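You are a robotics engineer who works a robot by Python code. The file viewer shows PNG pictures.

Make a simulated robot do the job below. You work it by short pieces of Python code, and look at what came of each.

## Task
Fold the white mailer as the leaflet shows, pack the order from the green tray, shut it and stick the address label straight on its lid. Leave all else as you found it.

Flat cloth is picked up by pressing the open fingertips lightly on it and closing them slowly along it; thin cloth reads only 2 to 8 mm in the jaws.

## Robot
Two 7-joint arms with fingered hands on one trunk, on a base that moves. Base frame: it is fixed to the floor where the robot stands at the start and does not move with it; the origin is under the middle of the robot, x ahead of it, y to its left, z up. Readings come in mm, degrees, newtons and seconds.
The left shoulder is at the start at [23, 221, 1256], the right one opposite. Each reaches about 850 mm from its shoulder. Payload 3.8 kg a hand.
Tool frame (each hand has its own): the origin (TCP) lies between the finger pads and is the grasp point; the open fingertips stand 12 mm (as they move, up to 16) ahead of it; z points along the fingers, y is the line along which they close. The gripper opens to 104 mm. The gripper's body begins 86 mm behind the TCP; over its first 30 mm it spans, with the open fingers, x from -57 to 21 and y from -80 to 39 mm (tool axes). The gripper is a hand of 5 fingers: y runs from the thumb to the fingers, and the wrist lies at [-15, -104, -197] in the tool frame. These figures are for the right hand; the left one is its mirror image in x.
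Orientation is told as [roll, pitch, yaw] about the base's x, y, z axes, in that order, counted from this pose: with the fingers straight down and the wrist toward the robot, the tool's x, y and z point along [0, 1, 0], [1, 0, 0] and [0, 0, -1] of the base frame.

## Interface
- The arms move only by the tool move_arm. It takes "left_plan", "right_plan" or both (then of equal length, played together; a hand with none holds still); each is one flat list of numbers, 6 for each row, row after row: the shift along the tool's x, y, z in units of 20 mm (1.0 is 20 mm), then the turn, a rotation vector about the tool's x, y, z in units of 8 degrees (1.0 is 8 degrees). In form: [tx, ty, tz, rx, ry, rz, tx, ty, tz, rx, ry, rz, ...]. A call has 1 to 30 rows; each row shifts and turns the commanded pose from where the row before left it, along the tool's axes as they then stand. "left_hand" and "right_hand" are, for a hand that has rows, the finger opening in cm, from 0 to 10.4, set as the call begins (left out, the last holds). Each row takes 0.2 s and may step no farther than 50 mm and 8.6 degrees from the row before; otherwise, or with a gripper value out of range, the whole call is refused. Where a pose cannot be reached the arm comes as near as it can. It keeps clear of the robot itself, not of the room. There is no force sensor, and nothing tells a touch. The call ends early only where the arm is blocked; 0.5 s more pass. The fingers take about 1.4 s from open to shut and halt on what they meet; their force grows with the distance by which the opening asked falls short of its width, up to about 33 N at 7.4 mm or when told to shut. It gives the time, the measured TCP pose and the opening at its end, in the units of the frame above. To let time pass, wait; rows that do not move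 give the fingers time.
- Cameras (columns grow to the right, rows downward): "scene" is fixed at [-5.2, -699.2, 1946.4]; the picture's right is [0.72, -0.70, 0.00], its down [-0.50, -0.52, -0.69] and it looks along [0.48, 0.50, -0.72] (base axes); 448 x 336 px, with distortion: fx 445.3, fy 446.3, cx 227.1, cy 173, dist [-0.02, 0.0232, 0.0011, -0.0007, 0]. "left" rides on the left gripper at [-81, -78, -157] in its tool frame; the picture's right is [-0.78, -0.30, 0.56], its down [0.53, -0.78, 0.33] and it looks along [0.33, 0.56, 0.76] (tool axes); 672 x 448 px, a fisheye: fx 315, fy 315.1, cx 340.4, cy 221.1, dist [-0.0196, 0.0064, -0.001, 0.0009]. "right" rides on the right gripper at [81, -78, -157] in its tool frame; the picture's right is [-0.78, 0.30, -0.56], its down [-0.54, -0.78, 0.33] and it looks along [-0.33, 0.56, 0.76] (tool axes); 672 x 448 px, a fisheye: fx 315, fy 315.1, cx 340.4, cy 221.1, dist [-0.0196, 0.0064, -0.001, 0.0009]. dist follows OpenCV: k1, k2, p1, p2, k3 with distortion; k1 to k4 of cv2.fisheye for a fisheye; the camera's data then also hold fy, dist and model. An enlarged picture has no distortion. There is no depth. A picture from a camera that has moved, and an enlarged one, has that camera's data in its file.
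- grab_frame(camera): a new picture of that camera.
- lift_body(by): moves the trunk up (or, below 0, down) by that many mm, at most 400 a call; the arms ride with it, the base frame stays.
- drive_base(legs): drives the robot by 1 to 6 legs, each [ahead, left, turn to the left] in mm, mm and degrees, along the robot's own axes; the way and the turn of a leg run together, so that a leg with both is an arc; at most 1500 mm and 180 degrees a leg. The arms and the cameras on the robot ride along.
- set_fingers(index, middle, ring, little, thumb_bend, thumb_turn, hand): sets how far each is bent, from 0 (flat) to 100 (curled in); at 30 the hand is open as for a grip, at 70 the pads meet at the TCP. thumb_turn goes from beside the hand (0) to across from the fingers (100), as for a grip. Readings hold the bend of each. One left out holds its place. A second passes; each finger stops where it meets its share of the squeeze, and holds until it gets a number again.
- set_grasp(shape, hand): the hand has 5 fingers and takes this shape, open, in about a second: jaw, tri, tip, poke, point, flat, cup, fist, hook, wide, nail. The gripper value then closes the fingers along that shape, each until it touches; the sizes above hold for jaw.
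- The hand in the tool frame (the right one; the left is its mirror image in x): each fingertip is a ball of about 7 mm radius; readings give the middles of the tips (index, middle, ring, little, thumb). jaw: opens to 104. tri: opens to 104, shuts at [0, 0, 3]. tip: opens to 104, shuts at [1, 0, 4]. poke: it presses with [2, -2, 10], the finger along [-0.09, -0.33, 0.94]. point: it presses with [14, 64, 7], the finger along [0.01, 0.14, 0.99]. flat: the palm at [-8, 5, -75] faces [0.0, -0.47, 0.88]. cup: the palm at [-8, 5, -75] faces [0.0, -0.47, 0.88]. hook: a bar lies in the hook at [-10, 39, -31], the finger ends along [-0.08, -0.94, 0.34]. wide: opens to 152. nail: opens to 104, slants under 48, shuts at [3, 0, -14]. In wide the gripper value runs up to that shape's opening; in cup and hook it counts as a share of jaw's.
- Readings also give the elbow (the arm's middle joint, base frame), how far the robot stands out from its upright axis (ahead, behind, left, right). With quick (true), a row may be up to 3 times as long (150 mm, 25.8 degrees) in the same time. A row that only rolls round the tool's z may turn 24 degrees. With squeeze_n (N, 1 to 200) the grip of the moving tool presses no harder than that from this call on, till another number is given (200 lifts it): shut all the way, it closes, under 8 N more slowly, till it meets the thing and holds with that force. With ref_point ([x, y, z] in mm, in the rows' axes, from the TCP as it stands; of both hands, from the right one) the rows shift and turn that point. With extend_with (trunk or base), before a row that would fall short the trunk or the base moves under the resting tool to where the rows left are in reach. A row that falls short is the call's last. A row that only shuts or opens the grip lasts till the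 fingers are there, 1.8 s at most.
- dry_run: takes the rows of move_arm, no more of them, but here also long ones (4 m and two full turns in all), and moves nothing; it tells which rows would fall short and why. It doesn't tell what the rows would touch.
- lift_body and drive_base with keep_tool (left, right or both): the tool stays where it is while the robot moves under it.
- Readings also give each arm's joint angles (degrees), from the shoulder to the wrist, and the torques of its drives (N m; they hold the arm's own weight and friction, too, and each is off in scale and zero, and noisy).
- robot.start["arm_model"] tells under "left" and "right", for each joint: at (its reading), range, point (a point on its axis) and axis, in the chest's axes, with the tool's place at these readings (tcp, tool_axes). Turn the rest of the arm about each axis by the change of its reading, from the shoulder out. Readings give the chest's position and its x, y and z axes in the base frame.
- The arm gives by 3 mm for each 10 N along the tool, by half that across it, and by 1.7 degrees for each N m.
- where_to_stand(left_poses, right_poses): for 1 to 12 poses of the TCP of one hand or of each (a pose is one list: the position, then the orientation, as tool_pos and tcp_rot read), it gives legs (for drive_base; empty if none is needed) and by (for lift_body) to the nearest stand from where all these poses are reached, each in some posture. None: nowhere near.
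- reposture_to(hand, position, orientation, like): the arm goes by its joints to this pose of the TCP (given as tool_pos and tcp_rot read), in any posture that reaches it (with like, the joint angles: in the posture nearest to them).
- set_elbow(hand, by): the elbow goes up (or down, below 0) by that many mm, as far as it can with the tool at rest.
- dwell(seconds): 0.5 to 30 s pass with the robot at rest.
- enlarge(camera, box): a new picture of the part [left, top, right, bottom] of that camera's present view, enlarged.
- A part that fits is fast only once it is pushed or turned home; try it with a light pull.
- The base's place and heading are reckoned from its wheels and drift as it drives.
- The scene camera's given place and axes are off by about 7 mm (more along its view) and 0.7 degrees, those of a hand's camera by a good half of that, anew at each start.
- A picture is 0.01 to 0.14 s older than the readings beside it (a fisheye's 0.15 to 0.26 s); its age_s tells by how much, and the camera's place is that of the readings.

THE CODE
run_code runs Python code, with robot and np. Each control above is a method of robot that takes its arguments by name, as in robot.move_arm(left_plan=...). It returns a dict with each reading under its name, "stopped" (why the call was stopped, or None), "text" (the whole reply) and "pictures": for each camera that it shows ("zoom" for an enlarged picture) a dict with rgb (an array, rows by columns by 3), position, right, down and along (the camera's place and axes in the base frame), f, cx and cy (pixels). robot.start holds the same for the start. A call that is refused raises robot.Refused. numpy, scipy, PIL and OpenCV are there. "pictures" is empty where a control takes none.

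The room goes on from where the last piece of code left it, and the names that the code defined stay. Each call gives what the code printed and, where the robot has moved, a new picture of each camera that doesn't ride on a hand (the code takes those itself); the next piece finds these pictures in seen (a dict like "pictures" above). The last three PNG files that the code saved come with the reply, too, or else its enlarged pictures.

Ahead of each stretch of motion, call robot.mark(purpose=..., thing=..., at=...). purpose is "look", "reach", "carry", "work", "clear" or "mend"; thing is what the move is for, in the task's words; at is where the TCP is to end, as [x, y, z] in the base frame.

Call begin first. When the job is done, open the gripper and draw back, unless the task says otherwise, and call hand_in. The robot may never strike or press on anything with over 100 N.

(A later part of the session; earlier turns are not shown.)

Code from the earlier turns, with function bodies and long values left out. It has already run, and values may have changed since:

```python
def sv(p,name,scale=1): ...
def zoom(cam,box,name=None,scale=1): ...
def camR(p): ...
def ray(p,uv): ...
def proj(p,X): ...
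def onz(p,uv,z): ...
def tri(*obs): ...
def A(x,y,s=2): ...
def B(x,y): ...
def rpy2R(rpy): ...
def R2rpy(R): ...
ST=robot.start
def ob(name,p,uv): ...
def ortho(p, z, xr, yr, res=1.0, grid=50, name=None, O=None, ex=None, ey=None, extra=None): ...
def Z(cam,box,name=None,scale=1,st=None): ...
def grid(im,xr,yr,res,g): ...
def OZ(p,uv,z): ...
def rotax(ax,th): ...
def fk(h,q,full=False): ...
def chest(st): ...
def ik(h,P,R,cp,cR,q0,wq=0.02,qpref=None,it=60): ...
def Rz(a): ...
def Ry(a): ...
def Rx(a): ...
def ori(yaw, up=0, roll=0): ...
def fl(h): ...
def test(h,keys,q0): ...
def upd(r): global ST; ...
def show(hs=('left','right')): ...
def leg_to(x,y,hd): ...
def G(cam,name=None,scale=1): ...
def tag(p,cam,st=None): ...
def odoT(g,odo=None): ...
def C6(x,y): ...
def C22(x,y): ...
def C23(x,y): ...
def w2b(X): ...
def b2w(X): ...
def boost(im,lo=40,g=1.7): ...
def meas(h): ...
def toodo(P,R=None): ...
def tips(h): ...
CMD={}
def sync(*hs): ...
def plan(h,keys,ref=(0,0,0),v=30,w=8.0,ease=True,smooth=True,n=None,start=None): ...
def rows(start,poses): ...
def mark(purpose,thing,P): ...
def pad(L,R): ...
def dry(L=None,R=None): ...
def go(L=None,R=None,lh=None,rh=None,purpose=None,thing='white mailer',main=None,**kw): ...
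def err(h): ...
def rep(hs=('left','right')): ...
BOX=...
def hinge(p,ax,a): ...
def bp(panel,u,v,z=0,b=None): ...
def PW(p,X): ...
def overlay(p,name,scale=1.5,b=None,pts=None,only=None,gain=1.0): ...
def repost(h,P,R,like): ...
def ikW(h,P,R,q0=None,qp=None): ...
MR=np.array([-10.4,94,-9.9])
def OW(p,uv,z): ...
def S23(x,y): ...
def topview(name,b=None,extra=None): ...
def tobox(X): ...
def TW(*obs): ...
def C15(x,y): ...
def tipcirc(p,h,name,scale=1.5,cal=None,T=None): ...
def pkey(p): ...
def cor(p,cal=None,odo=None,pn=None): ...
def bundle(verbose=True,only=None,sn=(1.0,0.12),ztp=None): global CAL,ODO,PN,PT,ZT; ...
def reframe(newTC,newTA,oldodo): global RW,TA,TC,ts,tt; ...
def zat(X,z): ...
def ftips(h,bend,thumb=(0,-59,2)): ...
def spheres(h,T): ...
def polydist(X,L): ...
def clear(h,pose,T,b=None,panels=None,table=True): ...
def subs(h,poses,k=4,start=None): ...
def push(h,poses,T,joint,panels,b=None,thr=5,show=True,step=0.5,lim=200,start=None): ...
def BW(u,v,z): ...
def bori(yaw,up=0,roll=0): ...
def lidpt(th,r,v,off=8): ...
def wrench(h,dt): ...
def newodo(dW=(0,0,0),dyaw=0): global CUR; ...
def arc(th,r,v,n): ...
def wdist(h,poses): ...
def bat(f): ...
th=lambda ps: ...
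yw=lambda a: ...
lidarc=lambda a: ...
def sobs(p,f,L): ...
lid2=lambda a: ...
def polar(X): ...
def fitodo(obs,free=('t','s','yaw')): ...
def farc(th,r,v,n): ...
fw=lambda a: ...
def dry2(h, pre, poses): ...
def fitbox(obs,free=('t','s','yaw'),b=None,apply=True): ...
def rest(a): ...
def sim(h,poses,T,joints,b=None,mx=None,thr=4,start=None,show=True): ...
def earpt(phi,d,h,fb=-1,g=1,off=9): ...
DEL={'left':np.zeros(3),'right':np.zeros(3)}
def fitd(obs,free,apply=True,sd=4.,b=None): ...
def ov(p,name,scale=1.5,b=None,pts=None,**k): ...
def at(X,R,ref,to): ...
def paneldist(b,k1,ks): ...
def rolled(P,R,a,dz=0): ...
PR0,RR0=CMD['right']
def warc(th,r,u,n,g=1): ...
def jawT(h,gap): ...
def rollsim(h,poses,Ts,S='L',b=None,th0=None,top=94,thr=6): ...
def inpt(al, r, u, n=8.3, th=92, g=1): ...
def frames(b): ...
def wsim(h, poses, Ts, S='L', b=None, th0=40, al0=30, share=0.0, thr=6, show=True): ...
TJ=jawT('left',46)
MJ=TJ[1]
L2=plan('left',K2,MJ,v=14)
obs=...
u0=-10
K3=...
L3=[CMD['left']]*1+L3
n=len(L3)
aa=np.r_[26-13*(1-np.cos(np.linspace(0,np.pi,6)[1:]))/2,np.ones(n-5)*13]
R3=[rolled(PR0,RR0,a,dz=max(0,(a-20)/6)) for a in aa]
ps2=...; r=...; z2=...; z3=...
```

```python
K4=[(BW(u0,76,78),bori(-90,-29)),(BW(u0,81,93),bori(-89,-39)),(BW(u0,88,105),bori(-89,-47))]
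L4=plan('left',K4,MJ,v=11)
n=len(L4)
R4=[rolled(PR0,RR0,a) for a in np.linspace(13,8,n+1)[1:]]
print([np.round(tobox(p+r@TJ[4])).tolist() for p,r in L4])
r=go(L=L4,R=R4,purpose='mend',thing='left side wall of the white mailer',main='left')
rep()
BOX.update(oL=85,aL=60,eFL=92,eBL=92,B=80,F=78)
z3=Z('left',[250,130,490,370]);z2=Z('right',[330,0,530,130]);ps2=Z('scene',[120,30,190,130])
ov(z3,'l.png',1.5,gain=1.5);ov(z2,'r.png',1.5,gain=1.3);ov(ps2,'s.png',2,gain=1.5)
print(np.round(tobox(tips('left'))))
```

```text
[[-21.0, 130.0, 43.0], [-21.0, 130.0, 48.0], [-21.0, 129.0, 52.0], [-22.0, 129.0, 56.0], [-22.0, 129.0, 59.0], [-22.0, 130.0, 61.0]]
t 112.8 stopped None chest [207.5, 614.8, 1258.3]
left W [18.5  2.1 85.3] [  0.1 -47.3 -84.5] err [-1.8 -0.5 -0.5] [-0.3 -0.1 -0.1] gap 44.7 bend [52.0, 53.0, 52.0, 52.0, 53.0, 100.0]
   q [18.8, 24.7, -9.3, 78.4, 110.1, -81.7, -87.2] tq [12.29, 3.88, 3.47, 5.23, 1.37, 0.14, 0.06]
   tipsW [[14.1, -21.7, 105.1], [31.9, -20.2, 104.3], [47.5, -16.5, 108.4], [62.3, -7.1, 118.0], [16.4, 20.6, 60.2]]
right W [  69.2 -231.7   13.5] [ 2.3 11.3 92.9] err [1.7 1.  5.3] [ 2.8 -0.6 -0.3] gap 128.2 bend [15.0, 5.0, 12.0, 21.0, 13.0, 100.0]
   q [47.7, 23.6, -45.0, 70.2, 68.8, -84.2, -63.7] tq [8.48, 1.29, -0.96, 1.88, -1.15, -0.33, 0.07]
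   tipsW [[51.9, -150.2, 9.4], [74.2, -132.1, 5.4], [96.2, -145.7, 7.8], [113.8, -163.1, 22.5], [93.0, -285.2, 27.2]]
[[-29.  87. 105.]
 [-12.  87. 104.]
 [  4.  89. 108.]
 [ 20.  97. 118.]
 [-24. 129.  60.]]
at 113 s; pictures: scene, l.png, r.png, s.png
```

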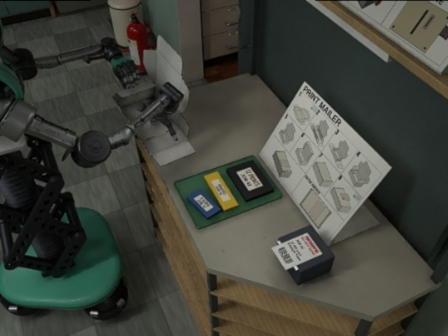

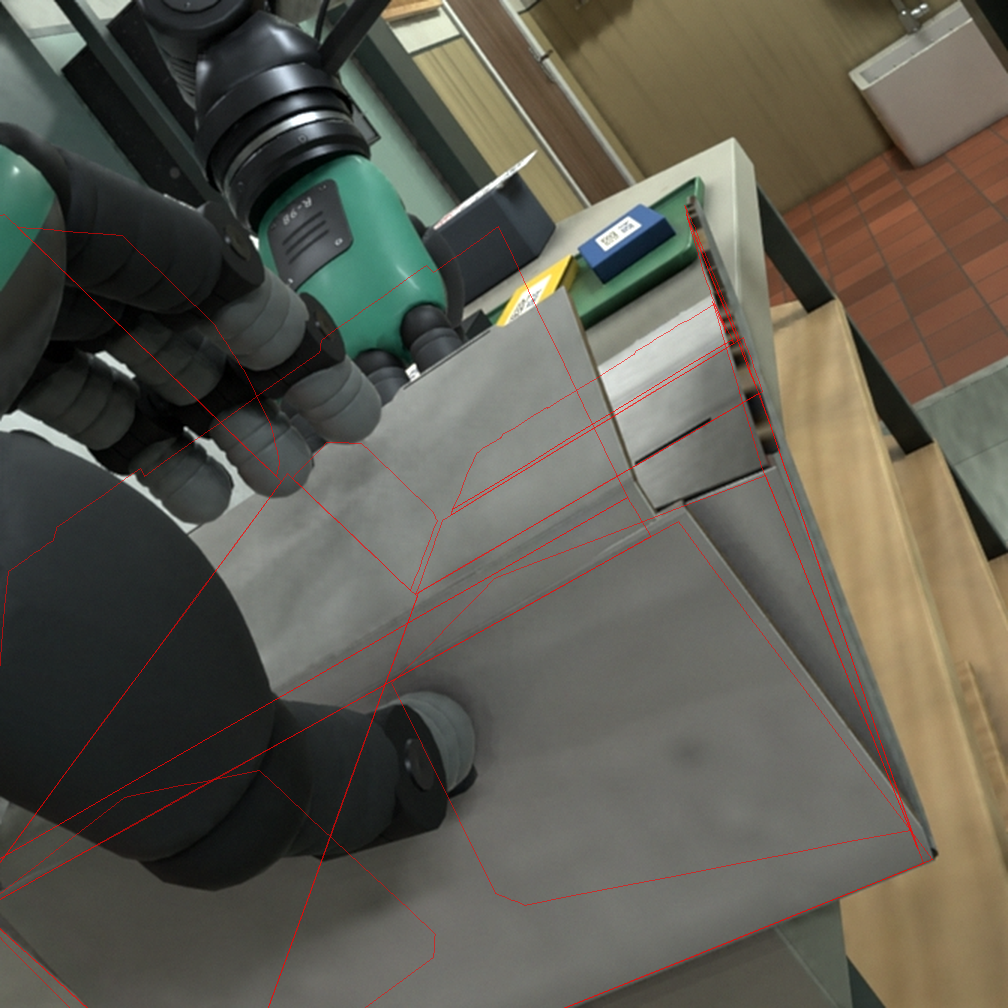

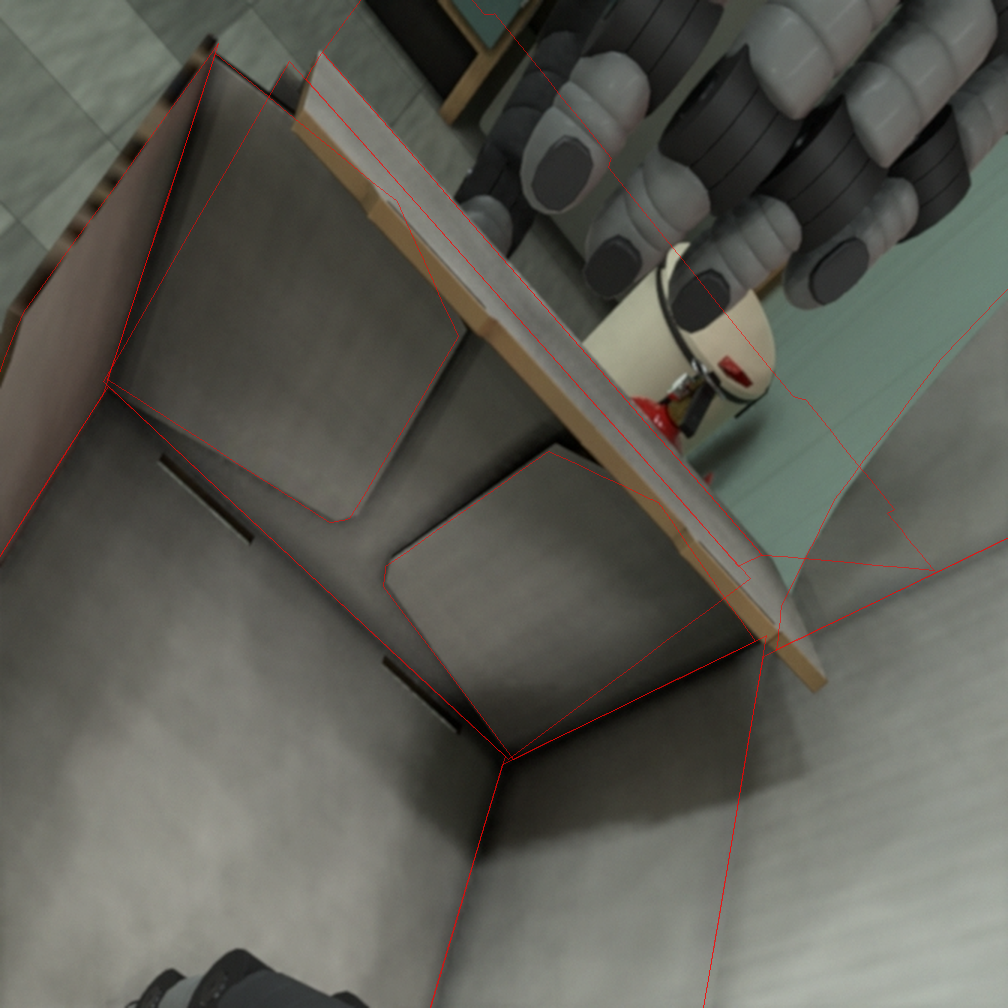

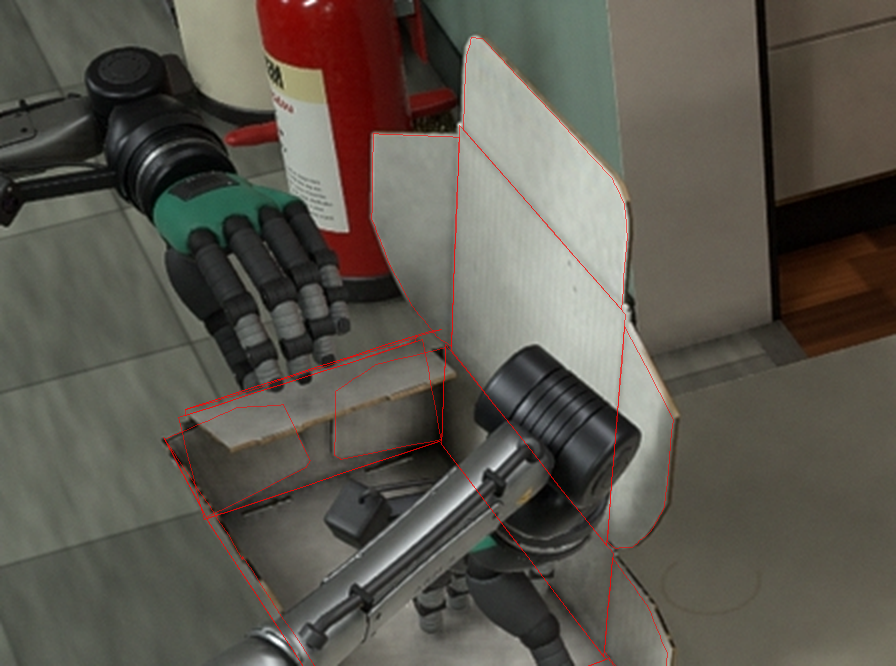

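```python
obs=sobs(z2,C15,[(467,327,'eFL',-126.5,184),(214,36,'F',-144,114),(556,442,'eBL',126.5,184),(161,457,'base',-55,110.5),(251,541,'base',-24,110.5),(385,660,'base',24,110.5),(459,730,'base',55,110.5),(821,687,'iL',69.3,262),(297,120,'iL',-69.3,262),(338,523,'eFL',-78.5,180),(384,582,'eBL',78.5,180)])
obs+=sobs(ps2,A,[(456,376,'iL',69.3,262),(232,449,'iL',-69.3,262),(164,440,'F',-144,114),(412,460,'base',55,110.5),(245,514,'base',-55,110.5),(373,133,'wL',263,166),(370,215,'wL',209,166),(678,417,'wR',263,-166),(629,310,'lid',290,-106)])
obs+=sobs(z3,C15,[(565,288,'iL',-69.3,262),(684,504,'oL',-76.5,188),(936,855,'oL',-76.5,117.5),(776,462,'F',-144,114),(711,419,'base',-55,-110.5)])
b=fitd(obs,('t','s','yaw','F','B','eFL','eBL','oL','aL','lid'))
for k,u,v in (('eFL',-139.5,159),('eBL',139.5,159),('oL',0,188),('pL',0,194.5),('iL',0,262),('tuck',354,0),('F',-144,-60)): print(k,np.round(tobox(bp(k,u,v)),1))
TO_R=jawT('right',104);MOR=TO_R[1];print(TO_R)
# the push pose
def rpush(yaw,up,z,f=(-8,12),roll=0): 
    R=bori(yaw,up,roll);return (BW(f[0],f[1],z)-R@MOR,R)
for yaw in (25,30,35,40,45,50,55):
    ps=rpush(yaw,21,7.5);bq=push('right',[ps],TO_R,'F',['F','eFR'],b=dict(BOX,F=60),show=False,start=ps,lim=120)
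    print(yaw,bq['F'],np.round(tobox(ps[0]+TO_R@ps[1].T)).astype(int).tolist(),wdist('right',[ps]),{k:v for k,v in clear('right',ps,TO_R,bq).items() if v[0]<15})
```

```text
{'t': 51.4, 's': -106.1, 'yaw': 5.0, 'F': 77.0, 'B': 80.5, 'eFL': 92.0, 'eBL': 89.6, 'oL': 88.7, 'aL': 75.2, 'lid': -0.6} hand offsets {'left': array([ 1. , -3. ,  1.7]), 'right': array([-1.3, -7. ,  0.2])} res [1.3 0.8 1.  0.3 0.4 1.6 0.5 2.4 1.4 1.7 1.5 2.1 1.3 0.7 1.3 0.9 0.6 1.4 0.6 1.5 2.  1.2 1.1 1.6 4.8]
eFL [-45.4 111.8  74.3]
eBL [ 41.1 113.6  72.4]
oL [ -0.  118.4  71.9]
pL [ -0.  114.6  77.1]
iL [ 0.  50.2 95.7]
tuck [122.7   0.  274.9]
F [-89.9 -59.6  68.6]
[[  6.   59.    3. ]
 [-11.   59.    4. ]
 [-28.   59.    0. ]
 [-43.5  57.  -19. ]
 [  0.  -60.    2.5]]
25 73.0 [[-15, 27, 8], [-8, 12, 8], [1, -3, 11], [12, -15, 30], [-113, -25, 52]] [465] {'base': (-2.4, 'middle', [-8, 12, 6]), 'F': (0.3, 'thumb', [-149, -19, -9]), 'iL': (4.3, 'palm', [-24, 284, 6]), 'table': (0.2, 'middle')}
30 76.0 [[-16, 27, 8], [-8, 12, 8], [2, -2, 11], [14, -13, 30], [-109, -34, 52]] [466] {'base': (-2.4, 'middle', [-8, 12, 6]), 'F': (0.5, 'thumb', [-148, -28, -10]), 'iL': (5.7, 'palm', [-25, 285, 6]), 'table': (0.2, 'middle')}
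35 79.0 [[-17, 26, 8], [-8, 12, 8], [3, -1, 11], [16, -11, 30], [-105, -42, 52]] [467] {'base': (-2.4, 'middle', [-8, 12, 6]), 'F': (0.2, 'thumb', [-147, -36, -10]), 'iL': (7.2, 'palm', [-26, 287, 7]), 'table': (0.2, 'middle')}
40 83.0 [[-19, 25, 8], [-8, 12, 8], [4, 0, 11], [18, -9, 30], [-100, -51, 52]] [470] {'base': (-2.4, 'middle', [-8, 12, 6]), 'F': (0.2, 'thumb', [-152, -41, -8]), 'iL': (8.8, 'palm', [-27, 288, 7]), 'table': (0.2, 'middle')}
45 87.5 [[-20, 24, 8], [-8, 12, 8], [5, 1, 11], [20, -7, 30], [-94, -58, 52]] [473] {'base': (-2.4, 'middle', [-8, 12, 6]), 'F': (0.3, 'thumb', [-151, -48, -9]), 'iL': (10.5, 'palm', [-27, 290, 8]), 'table': (0.2, 'middle')}
50 60 [[-21, 23, 8], [-8, 12, 8], [6, 2, 11], [21, -4, 30], [-87, -66, 52]] [476] {'base': (-2.4, 'middle', [-8, 12, 6]), 'F': (5.4, 'thumb', [-123, -65, 14]), 'iL': (12.2, 'palm', [-28, 292, 8]), 'table': (0.2, 'middle')}
55 60 [[-22, 22, 8], [-8, 12, 8], [7, 3, 11], [22, -1, 30], [-80, -72, 52]] [480] {'base': (-2.4, 'middle', [-8, 12, 6]), 'F': (11.5, 'thumb', [-120, -72, 20]), 'iL': (13.9, 'palm', [-28, 293, 9]), 'table': (0.2, 'middle')}
at 113 s; pictures: none, as the robot has not moved
```

```python
L5=plan('left',[(BW(u0,81,93),bori(-89,-40)),(BW(u0,76,79),bori(-90,-32))],MJ,v=12)
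bq=dict(BOX,aL=93)
Pp,Rp_=rpush(0,21,7.5,f=(9,-25))
print(np.round(tobox(Pp+TO_R@Rp_.T)).astype(int).tolist(),{k:v for k,v in clear('right',(Pp,Rp_),TO_R,bq).items() if v[0]<25})
TRn=np.array(ST['right_fingertips']);
Rh=bori(0,24)
keys=[at(BW(20,-29,22),bori(84,24,0),MR,MR),at(BW(22,-32,45),bori(60,30,0),MR,MR),at(BW(34,-28,68),bori(25,28,0),MR,MR),(BW(9,-25,58)+Rh@(MR-MOR),Rh)]
R5=plan('right',keys,MR,v=25)
R5=[CMD['right']]*(len(L5)-1)+R5
print(len(L5),len(R5),wdist('right',R5))
for i,ps in enumerate(R5): print(i,np.round(tobox(ps[0]+TRn[[1,4]]@ps[1].T)).astype(int).tolist(),{k:v for k,v in clear('right',ps,TRn,bq).items() if v[0]<12})
print({k:v for k,v in clear('right',R5[-1],TO_R,bq).items() if v[0]<20})
SL,_=spheres('left',TJ);XL=L5[-1][0]+SL[:,:3]@L5[-1][1].T
def handgap(pL,TL_,pR,TR_):
    a,na=spheres('left',TL_);b_,nb=spheres('right',TR_);X=pL[0]+a[:,:3]@pL[1].T;Y=pR[0]+b_[:,:3]@pR[1].T
    d=np.linalg.norm(X[:,None]-Y[None],axis=2)-a[:,3][:,None]-b_[:,3][None];i,j=np.unravel_index(d.argmin(),d.shape);return round(float(d[i,j])),str(na[i]),str(nb[j])
print([handgap(L5[-1],TJ,ps,TRn) for ps in R5[3:]+[(Pp,Rp_)]])
r=dry(L=L5,R=R5)
```

```text
[[9, -8, 8], [9, -25, 8], [10, -42, 11], [15, -57, 30], [-102, -14, 52]] {'base': (-2.4, 'middle', [9, -25, 6]), 'F': (-7.6, 'thumb', [-146, -12, -2]), 'table': (0.2, 'middle')}
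4 16 [546 546 546 533 517 505 497 490 481 474 469 466 464 463 465 467]
0 [[18, -29, -5], [25, -182, 24]] {'base': (-7.0, 'ring', [39, -46, 1]), 'table': (-7.4, 'middle')}
1 [[18, -29, -5], [25, -182, 24]] {'base': (-7.0, 'ring', [39, -46, 1]), 'table': (-7.4, 'middle')}
2 [[18, -29, -5], [25, -182, 24]] {'base': (-7.0, 'ring', [39, -46, 1]), 'table': (-7.4, 'middle')}
3 [[19, -26, 8], [21, -177, 48]] {'base': (-2.1, 'middle', [19, -26, 6]), 'table': (0.4, 'middle')}
4 [[20, -24, 24], [13, -169, 80]] {}
5 [[21, -25, 33], [-5, -165, 94]] {}
6 [[22, -26, 39], [-21, -160, 105]] {}
7 [[24, -27, 45], [-37, -152, 115]] {}
8 [[26, -27, 51], [-51, -143, 121]] {}
9 [[30, -26, 58], [-64, -131, 126]] {}
10 [[33, -26, 64], [-74, -117, 131]] {}
11 [[37, -25, 67], [-82, -101, 133]] {}
12 [[41, -25, 67], [-89, -84, 131]] {}
13 [[45, -24, 65], [-93, -65, 125]] {}
14 [[49, -24, 60], [-94, -46, 117]] {}
15 [[52, -24, 56], [-93, -35, 112]] {}
{}
[(110, 'middle', 'middle'), (100, 'ring', 'middle'), (98, 'middle', 'index'), (94, 'middle', 'index'), (90, 'middle', 'index'), (86, 'middle', 'index'), (82, 'middle', 'index'), (79, 'middle', 'index'), (75, 'middle', 'index'), (72, 'ring', 'index'), (70, 'ring', 'index'), (67, 'middle', 'palm'), (63, 'middle', 'palm'), (58, 'middle', 'palm')]
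dry 16 rows: every row is in reach
left fingertips at the last pose, as now bent (base frame): [[684.0, 545.0, 930.0], [701.0, 541.0, 930.0], [716.0, 539.0, 934.0], [732.0, 540.0, 945.0], [702.0, 595.0, 898.0]]
right fingertips at the last pose, as now bent (base frame): [[728.0, 455.0, 913.0], [738.0, 429.0, 906.0], [720.0, 412.0, 912.0], [703.0, 399.0, 931.0], [594.0, 452.0, 961.0]]
at 113 s; pictures: scene
```

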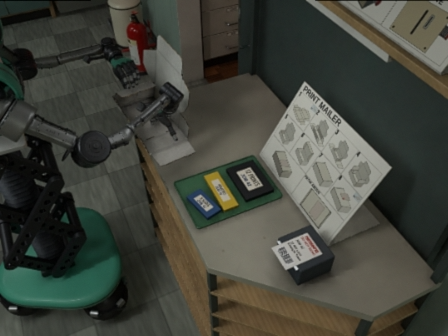

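```python
Pp,Rp_=rpush(0,25,7.5,f=(-3,-25))
print(np.round(tobox(Pp+TO_R@Rp_.T)).astype(int).tolist(),{k:v for k,v in clear('right',(Pp,Rp_),TO_R,bq).items() if v[0]<25})
Rh=Rp_
keys=[(BW(20,-27,22),bori(84,24,0)),(BW(22,-28,42),bori(60,29,0)),(BW(32,-26,56),bori(25,28,0)),(BW(-3,-25,48)+Rh@(MR-MOR),Rh)]
R5=plan('right',keys,MR,v=25)
R5=[CMD['right']]*(len(L5)-1)+R5
for i,ps in enumerate(R5[3:]): print(i,np.round(tobox(ps[0]+TRn[[1,4]]@ps[1].T)).astype(int).tolist(),{k:v for k,v in clear('right',ps,TRn,bq).items() if v[0]<12})
r=dry(L=L5,R=R5)
if 'every row' in r['text']:
    r=go(L=L5,R=R5,purpose='mend',thing='front wall of the white mailer',main='right')
    upd(robot.set_grasp(shape='jaw',hand='right'))
    rep()
    BOX.update(aL=93)
    z3=Z('left',[250,130,490,370]);pr=G('right');ps2=Z('scene',[120,50,200,160])
    ov(z3,'l.png',1.5,gain=1.5);ov(pr,'r.png',1.5,gain=1.3);ov(ps2,'s.png',2,gain=1.5)
    print(np.round(tobox(tips('left'))),np.round(tobox(tips('right'))))
```

```text
[[-3, -8, 8], [-3, -25, 8], [-1, -42, 11], [5, -57, 29], [-110, -14, 59]] {'base': (-2.4, 'middle', [-3, -25, 6]), 'F': (2.2, 'thumb', [-154, -12, -7]), 'table': (0.2, 'middle')}
0 [[19, -25, 8], [21, -176, 47]] {'base': (-2.2, 'middle', [19, -25, 6]), 'table': (0.4, 'middle')}
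1 [[20, -22, 23], [13, -167, 80]] {}
2 [[21, -22, 32], [-5, -163, 92]] {}
3 [[22, -22, 37], [-22, -157, 101]] {}
4 [[24, -23, 42], [-37, -149, 110]] {}
5 [[26, -23, 46], [-52, -140, 113]] {}
6 [[30, -23, 50], [-64, -128, 117]] {}
7 [[33, -23, 54], [-75, -114, 120]] {}
8 [[36, -23, 55], [-84, -99, 121]] {}
9 [[37, -23, 55], [-92, -82, 119]] {}
10 [[39, -23, 53], [-99, -64, 114]] {}
11 [[40, -23, 49], [-103, -45, 108]] {}
12 [[40, -24, 46], [-104, -35, 104]] {}
dry 16 rows: every row is in reach
left fingertips at the last pose, as now bent (base frame): [[684.0, 545.0, 930.0], [701.0, 541.0, 930.0], [716.0, 539.0, 934.0], [732.0, 540.0, 945.0], [702.0, 595.0, 898.0]]
right fingertips at the last pose, as now bent (base frame): [[716.0, 458.0, 902.0], [727.0, 432.0, 895.0], [708.0, 415.0, 901.0], [692.0, 402.0, 920.0], [583.0, 455.0, 953.0]]
t 118.1 stopped None chest [209.8, 614.8, 1258.9]
left W [19.6 -4.9 66.7] [ -0.1 -32.  -84.8] err [-2.   0.3  0.2] [-0.   0.1  0.2] gap 47.2 bend [53.0, 53.0, 52.0, 52.0, 52.0, 100.0]
   q [21.1, 28.2, -15.9, 84.6, 98.4, -77.4, -78.3] tq [11.32, 3.66, 4.04, 4.9, 0.8, 0.52, 0.02]
   tipsW [[15.5, -33.1, 79.7], [33.2, -31.2, 79.5], [49.0, -29.0, 83.2], [64.2, -22.5, 94.5], [17.0, 19.6, 47.4]]
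right W [   0.1 -125.    75. ] [ 0.1 25.1  5.1] err [ 2.1 -0.4 -1.5] [0.1 0.1 0.1] gap 103.7 bend [30.0, 29.0, 29.0, 29.0, 29.0, 98.0]
   q [43.1, 13.6, -48.7, 95.5, 31.6, -103.3, 46.3] tq [14.04, -2.37, 3.6, 5.41, -0.22, 0.09, 0.03]
   tipsW [[52.3, -114.8, 47.3], [53.9, -131.8, 45.4], [57.4, -147.5, 49.1], [64.7, -162.3, 68.0], [-54.7, -130.9, 98.8]]
[[-29.  76.  80.]
 [-12.  76.  79.]
 [  4.  77.  83.]
 [ 20.  82.  95.]
 [-23. 128.  47.]] [[   0.   -9.   47.]
 [   0.  -26.   45.]
 [   2.  -42.   49.]
 [   8.  -57.   68.]
 [-108.  -15.   99.]]
at 118 s; pictures: scene, l.png, r.png, s.png
```

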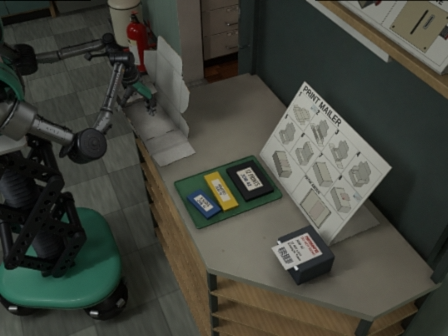

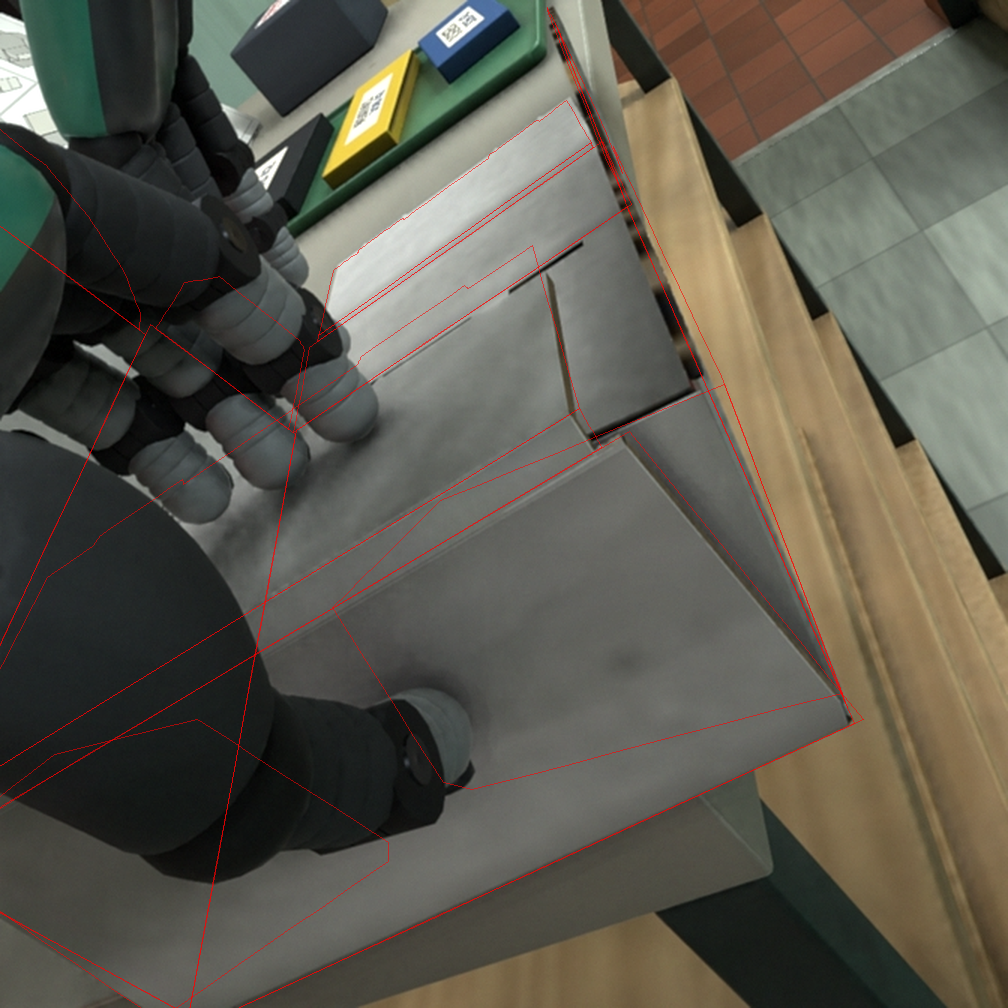

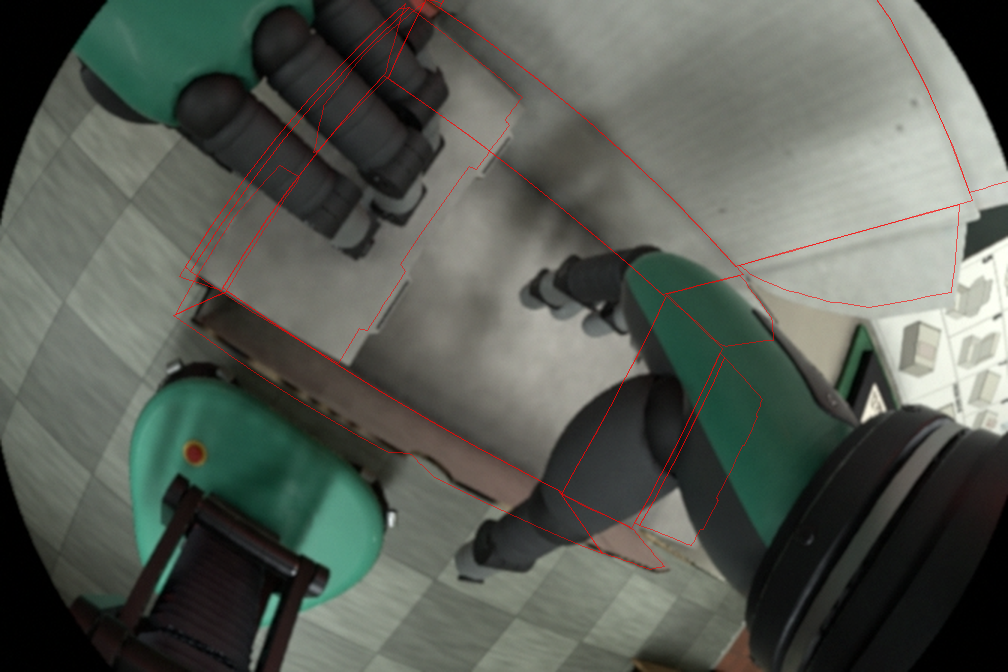

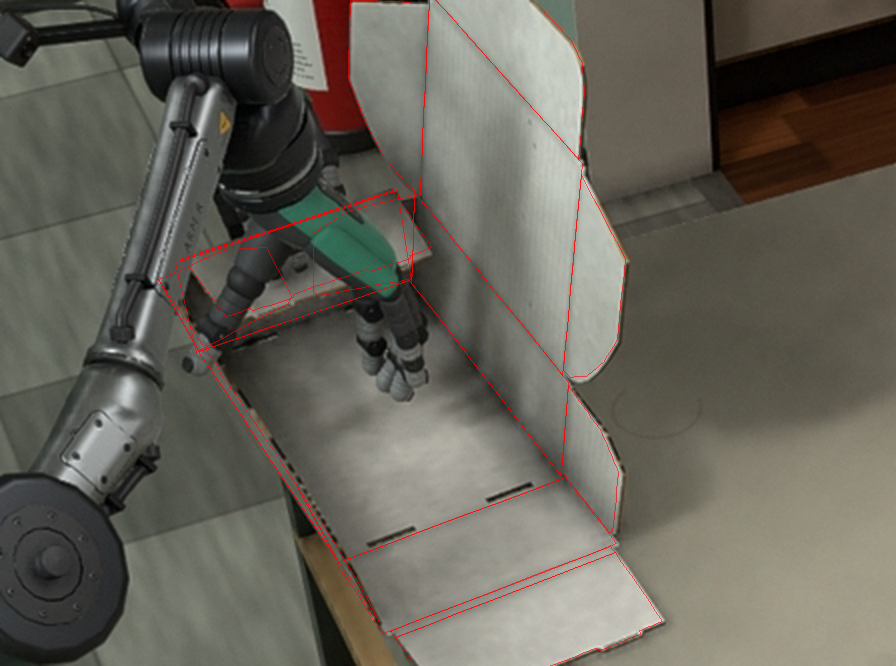

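```python
R6=plan('right',[(BW(-4,-25,20),None),(BW(-4,-25,1.5),None)],MOR,v=14)
r=go(R=R6,purpose='mend',thing='front wall of the white mailer')
print(err('right'),np.round(tobox(tips('right'))))
mark('work','front wall of the white mailer',CMD['right'][0])
upd(robot.set_fingers(thumb_bend=53,hand='right'))
rep();print(ST['right_fingertips'])
z3=Z('left',[250,130,490,370]);pr=G('right');ps2=Z('scene',[120,50,200,160])
bq=dict(BOX,F=90)
ov(z3,'l.png',1.5,gain=1.5,b=bq);ov(pr,'r.png',1.5,gain=1.3,b=bq);ov(ps2,'s.png',2,gain=1.5,b=bq)
print(np.round(tobox(tips('right'))))
```

```text
(array([3.2, 0.1, 4.7]), array([ 0.2, -1.7,  0.1])) [[  -1.   -7.    9.]
 [  -3.  -25.   10.]
 [   3.  -41.   11.]
 [   3.  -56.   29.]
 [-109.  -15.   58.]]
t 120.6 stopped None chest [207.9, 614.2, 1259.1]
left W [18.8 -4.9 66.8] [  0.  -32.  -84.8] err [-2.8  0.3  0.3] [0.  0.  0.3] gap 45.8 bend [53.0, 52.0, 52.0, 52.0, 54.0, 100.0]
   q [21.1, 28.2, -15.9, 84.6, 98.4, -77.4, -78.3] tq [10.92, 3.6, 4.35, 5.04, 0.94, 0.51, 0.0]
   tipsW [[14.7, -33.2, 79.8], [32.3, -32.3, 80.0], [48.1, -29.0, 83.4], [63.3, -22.6, 94.7], [16.7, 19.5, 47.5]]
right W [   0.3 -124.2   36.2] [ 0.1 23.   5.1] err [3.2 0.5 6.2] [ 0.3 -2.   0.1] gap 84.5 bend [30.0, 33.0, 30.0, 33.0, 50.0, 97.0]
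   q [39.6, 14.6, -50.7, 93.9, 28.0, -96.6, 46.1] tq [5.58, 0.51, -1.28, 0.59, 0.64, -0.62, 0.1]
   tipsW [[50.9, -112.4, 11.1], [50.9, -130.0, 10.5], [58.2, -146.5, 13.2], [59.7, -161.0, 30.9], [-38.6, -124.7, 49.1]]
[[7.2, 57.2, 3.0], [-10.3, 56.0, 4.2], [-27.4, 60.3, -0.6], [-41.9, 53.5, -17.0], [3.0, -40.7, 3.3]]
[[ -1.  -6.  11.]
 [ -3. -24.  10.]
 [  3. -41.  13.]
 [  3. -55.  31.]
 [-91. -11.  49.]]
at 121 s; pictures: scene, l.png, r.png, s.png
```

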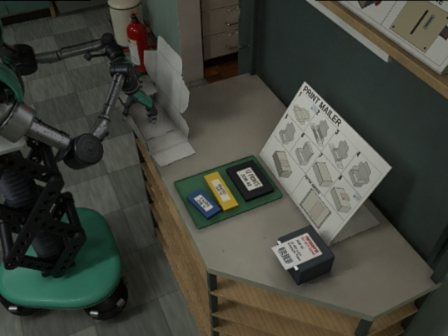

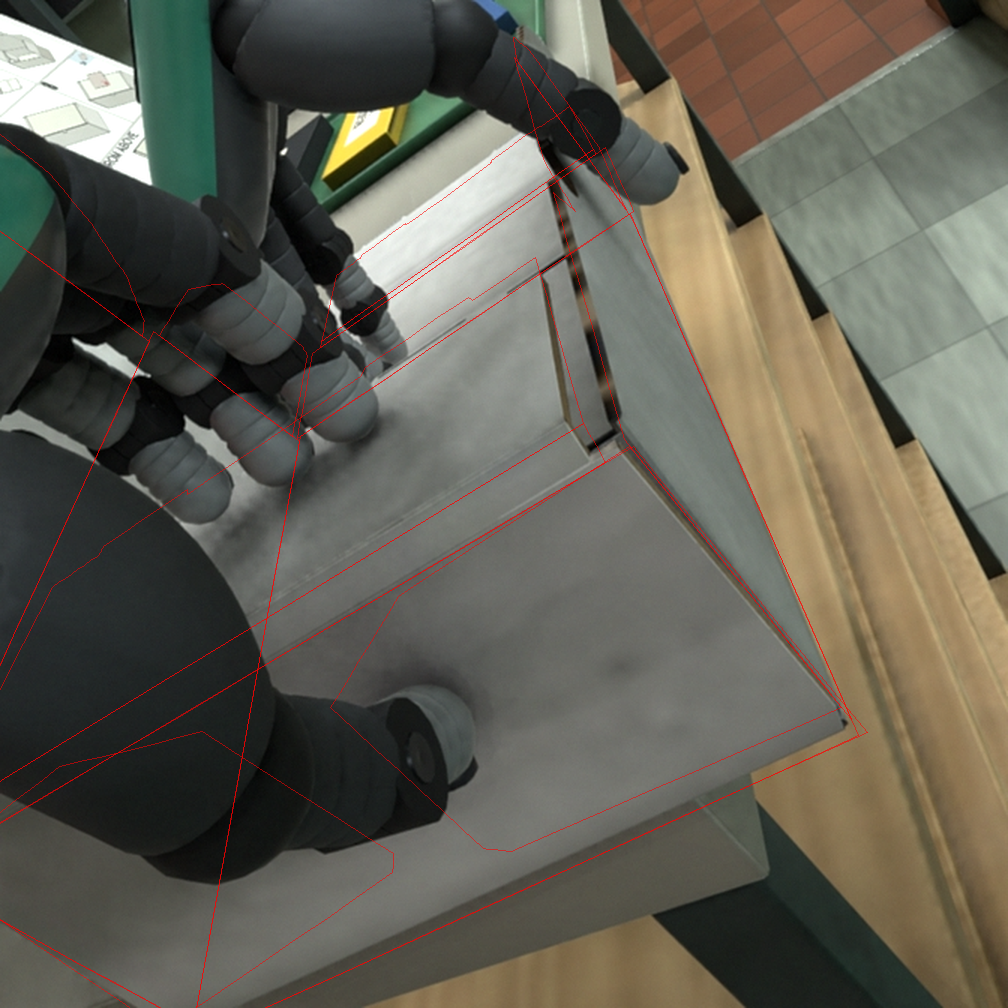

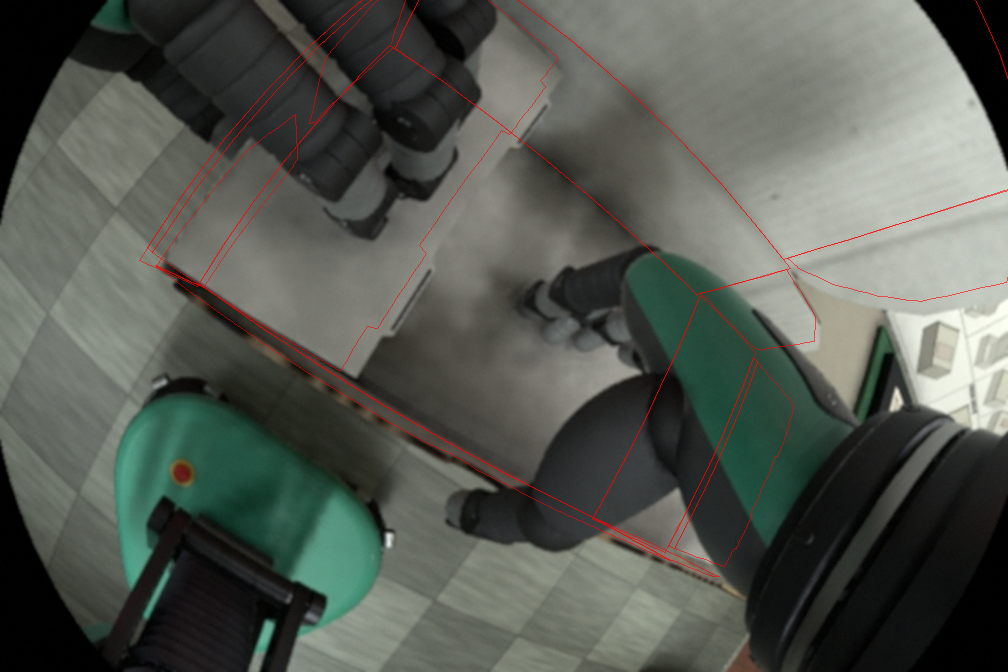

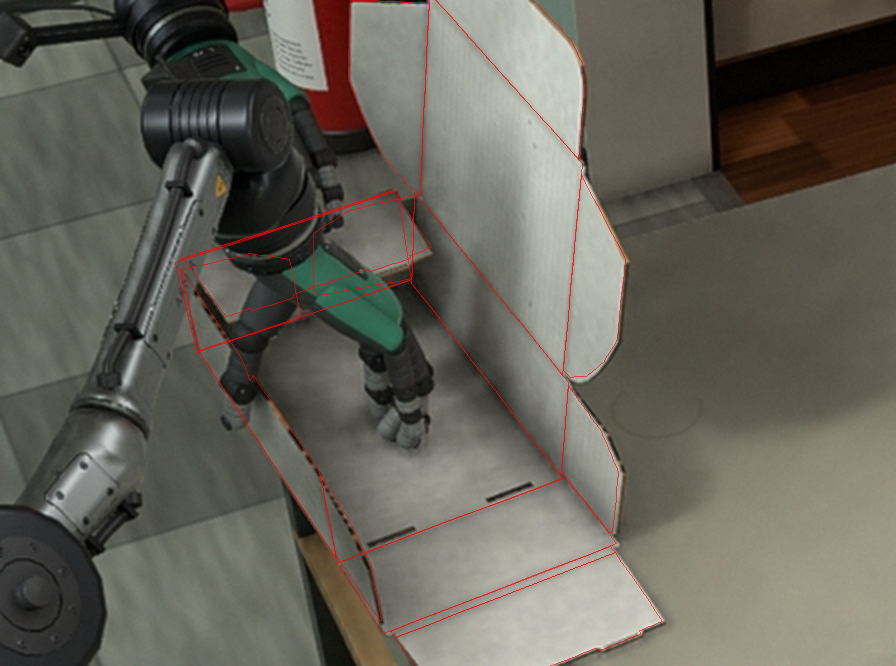

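```python
L6=plan('left',[(BW(u0,75,70),bori(-90,-27)),(BW(u0,74,61),bori(-90,-21))],MJ,v=6)
r=go(L=L6,purpose='work',thing='left side wall of the white mailer')
rep()
BOX.update(F=90,aL=115)
z3=Z('left',[250,130,490,370]);pr=G('right');ps2=Z('scene',[120,50,200,160])
ov(z3,'l.png',1.5,gain=1.5);ov(pr,'r.png',1.5,gain=1.3);ov(ps2,'s.png',2,gain=1.5)
print(np.round(tobox(tips('left'))))
```

```text
t 121.9 stopped None chest [207.8, 614.0, 1259.1]
left W [20.6 -5.7 55. ] [  0.3 -21.4 -85.1] err [-1.  -0.4  1. ] [-0.4 -0.3  0.1] gap 46.6 bend [52.0, 53.0, 52.0, 52.0, 52.0, 100.0]
   q [23.8, 30.2, -21.1, 88.0, 89.4, -76.2, -71.4] tq [10.59, 3.27, 4.87, 4.27, 0.55, 0.38, -0.04]
   tipsW [[16.2, -35.0, 63.1], [34.4, -33.1, 63.2], [50.1, -32.5, 66.5], [65.4, -28.2, 78.7], [18.4, 21.8, 40.5]]
right W [   0.2 -124.4   36.2] [ 0.1 22.9  5.1] err [3.2 0.4 6.2] [ 0.3 -2.1  0.1] gap 78.1 bend [30.0, 33.0, 30.0, 33.0, 55.0, 97.0]
   q [39.6, 14.7, -50.7, 94.0, 27.9, -96.6, 46.1] tq [5.52, 0.86, -1.06, 0.77, 0.59, -0.62, 0.08]
   tipsW [[50.9, -112.6, 11.2], [50.9, -130.1, 10.5], [58.2, -146.6, 13.3], [61.7, -162.1, 31.3], [-32.6, -124.4, 48.1]]
[[-29.  74.  63.]
 [-11.  74.  63.]
 [  5.  73.  67.]
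 [ 21.  76.  79.]
 [-22. 130.  41.]]
at 122 s; pictures: scene, l.png, r.png, s.png
```

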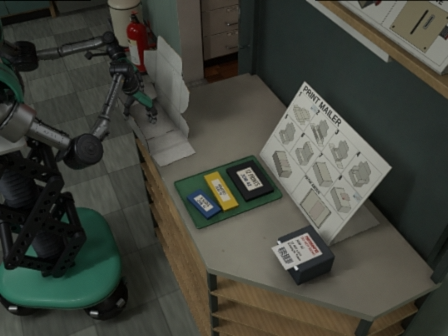

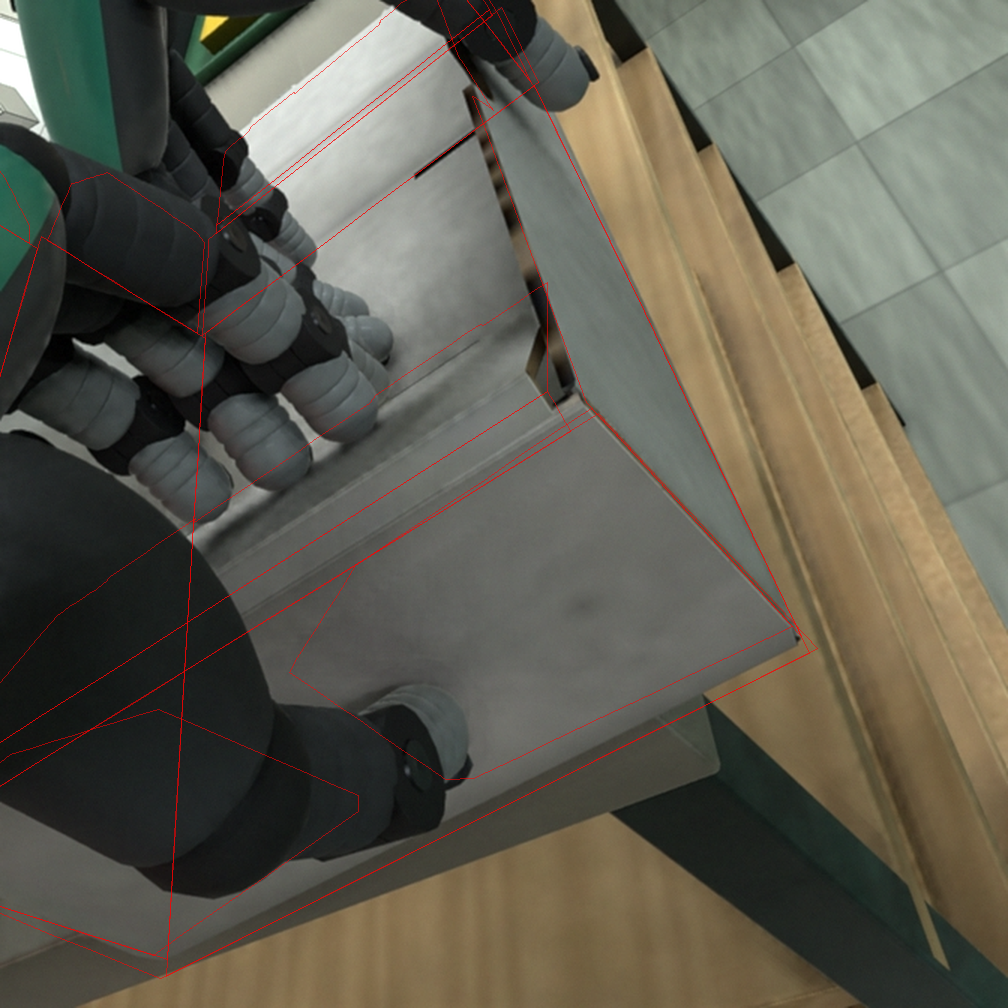

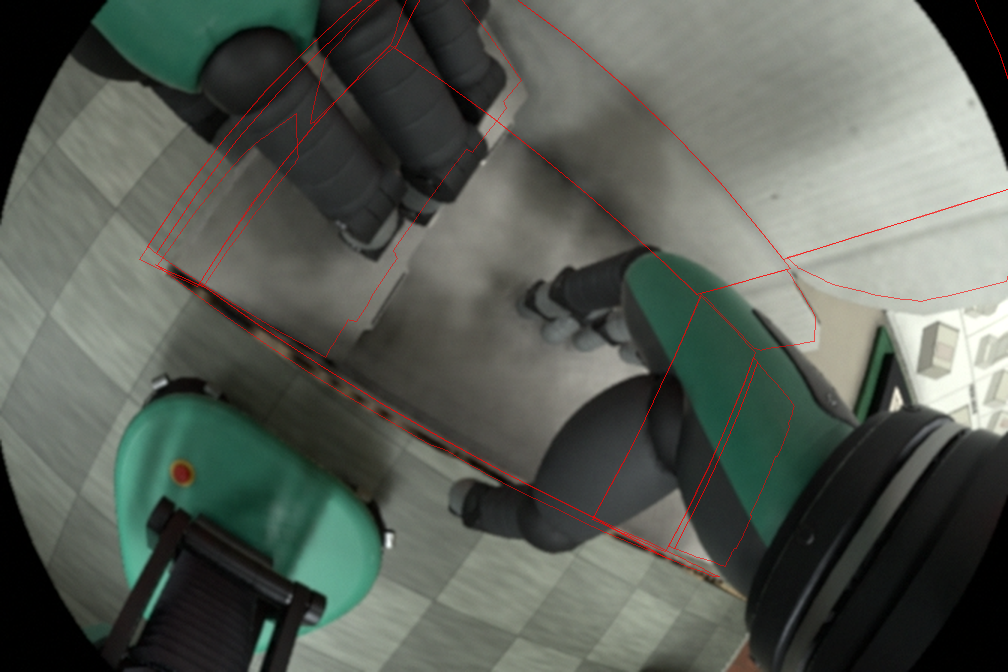

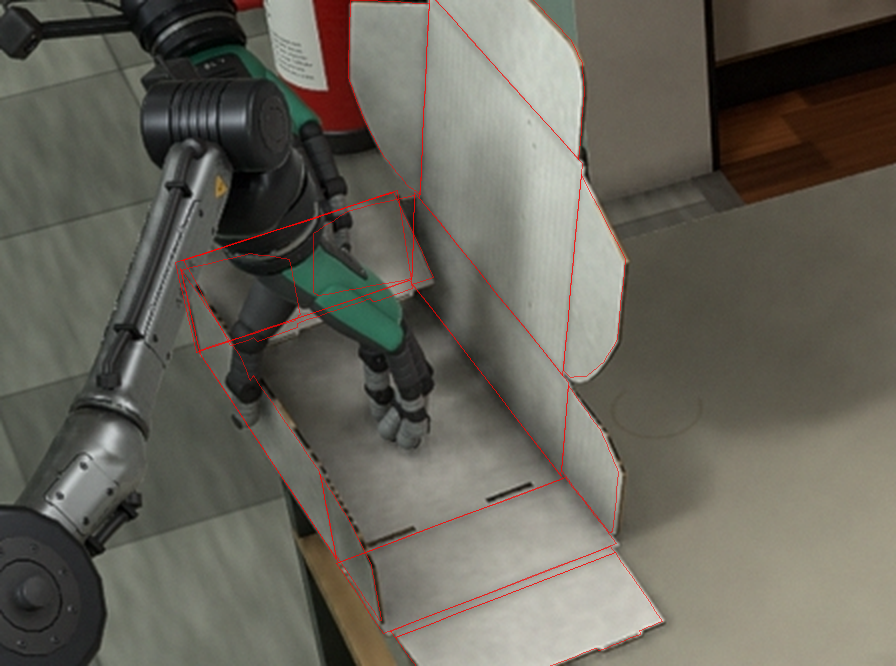

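```python
z2=Z('right',[90,60,380,280],'r.png',1.5)
z4=Z('left',[330,190,430,290],'l.png',1.5)
z1=Z('scene',[135,70,185,115],'s.png',2)
```

```text
at 122 s; pictures: r.png, l.png, s.png
```

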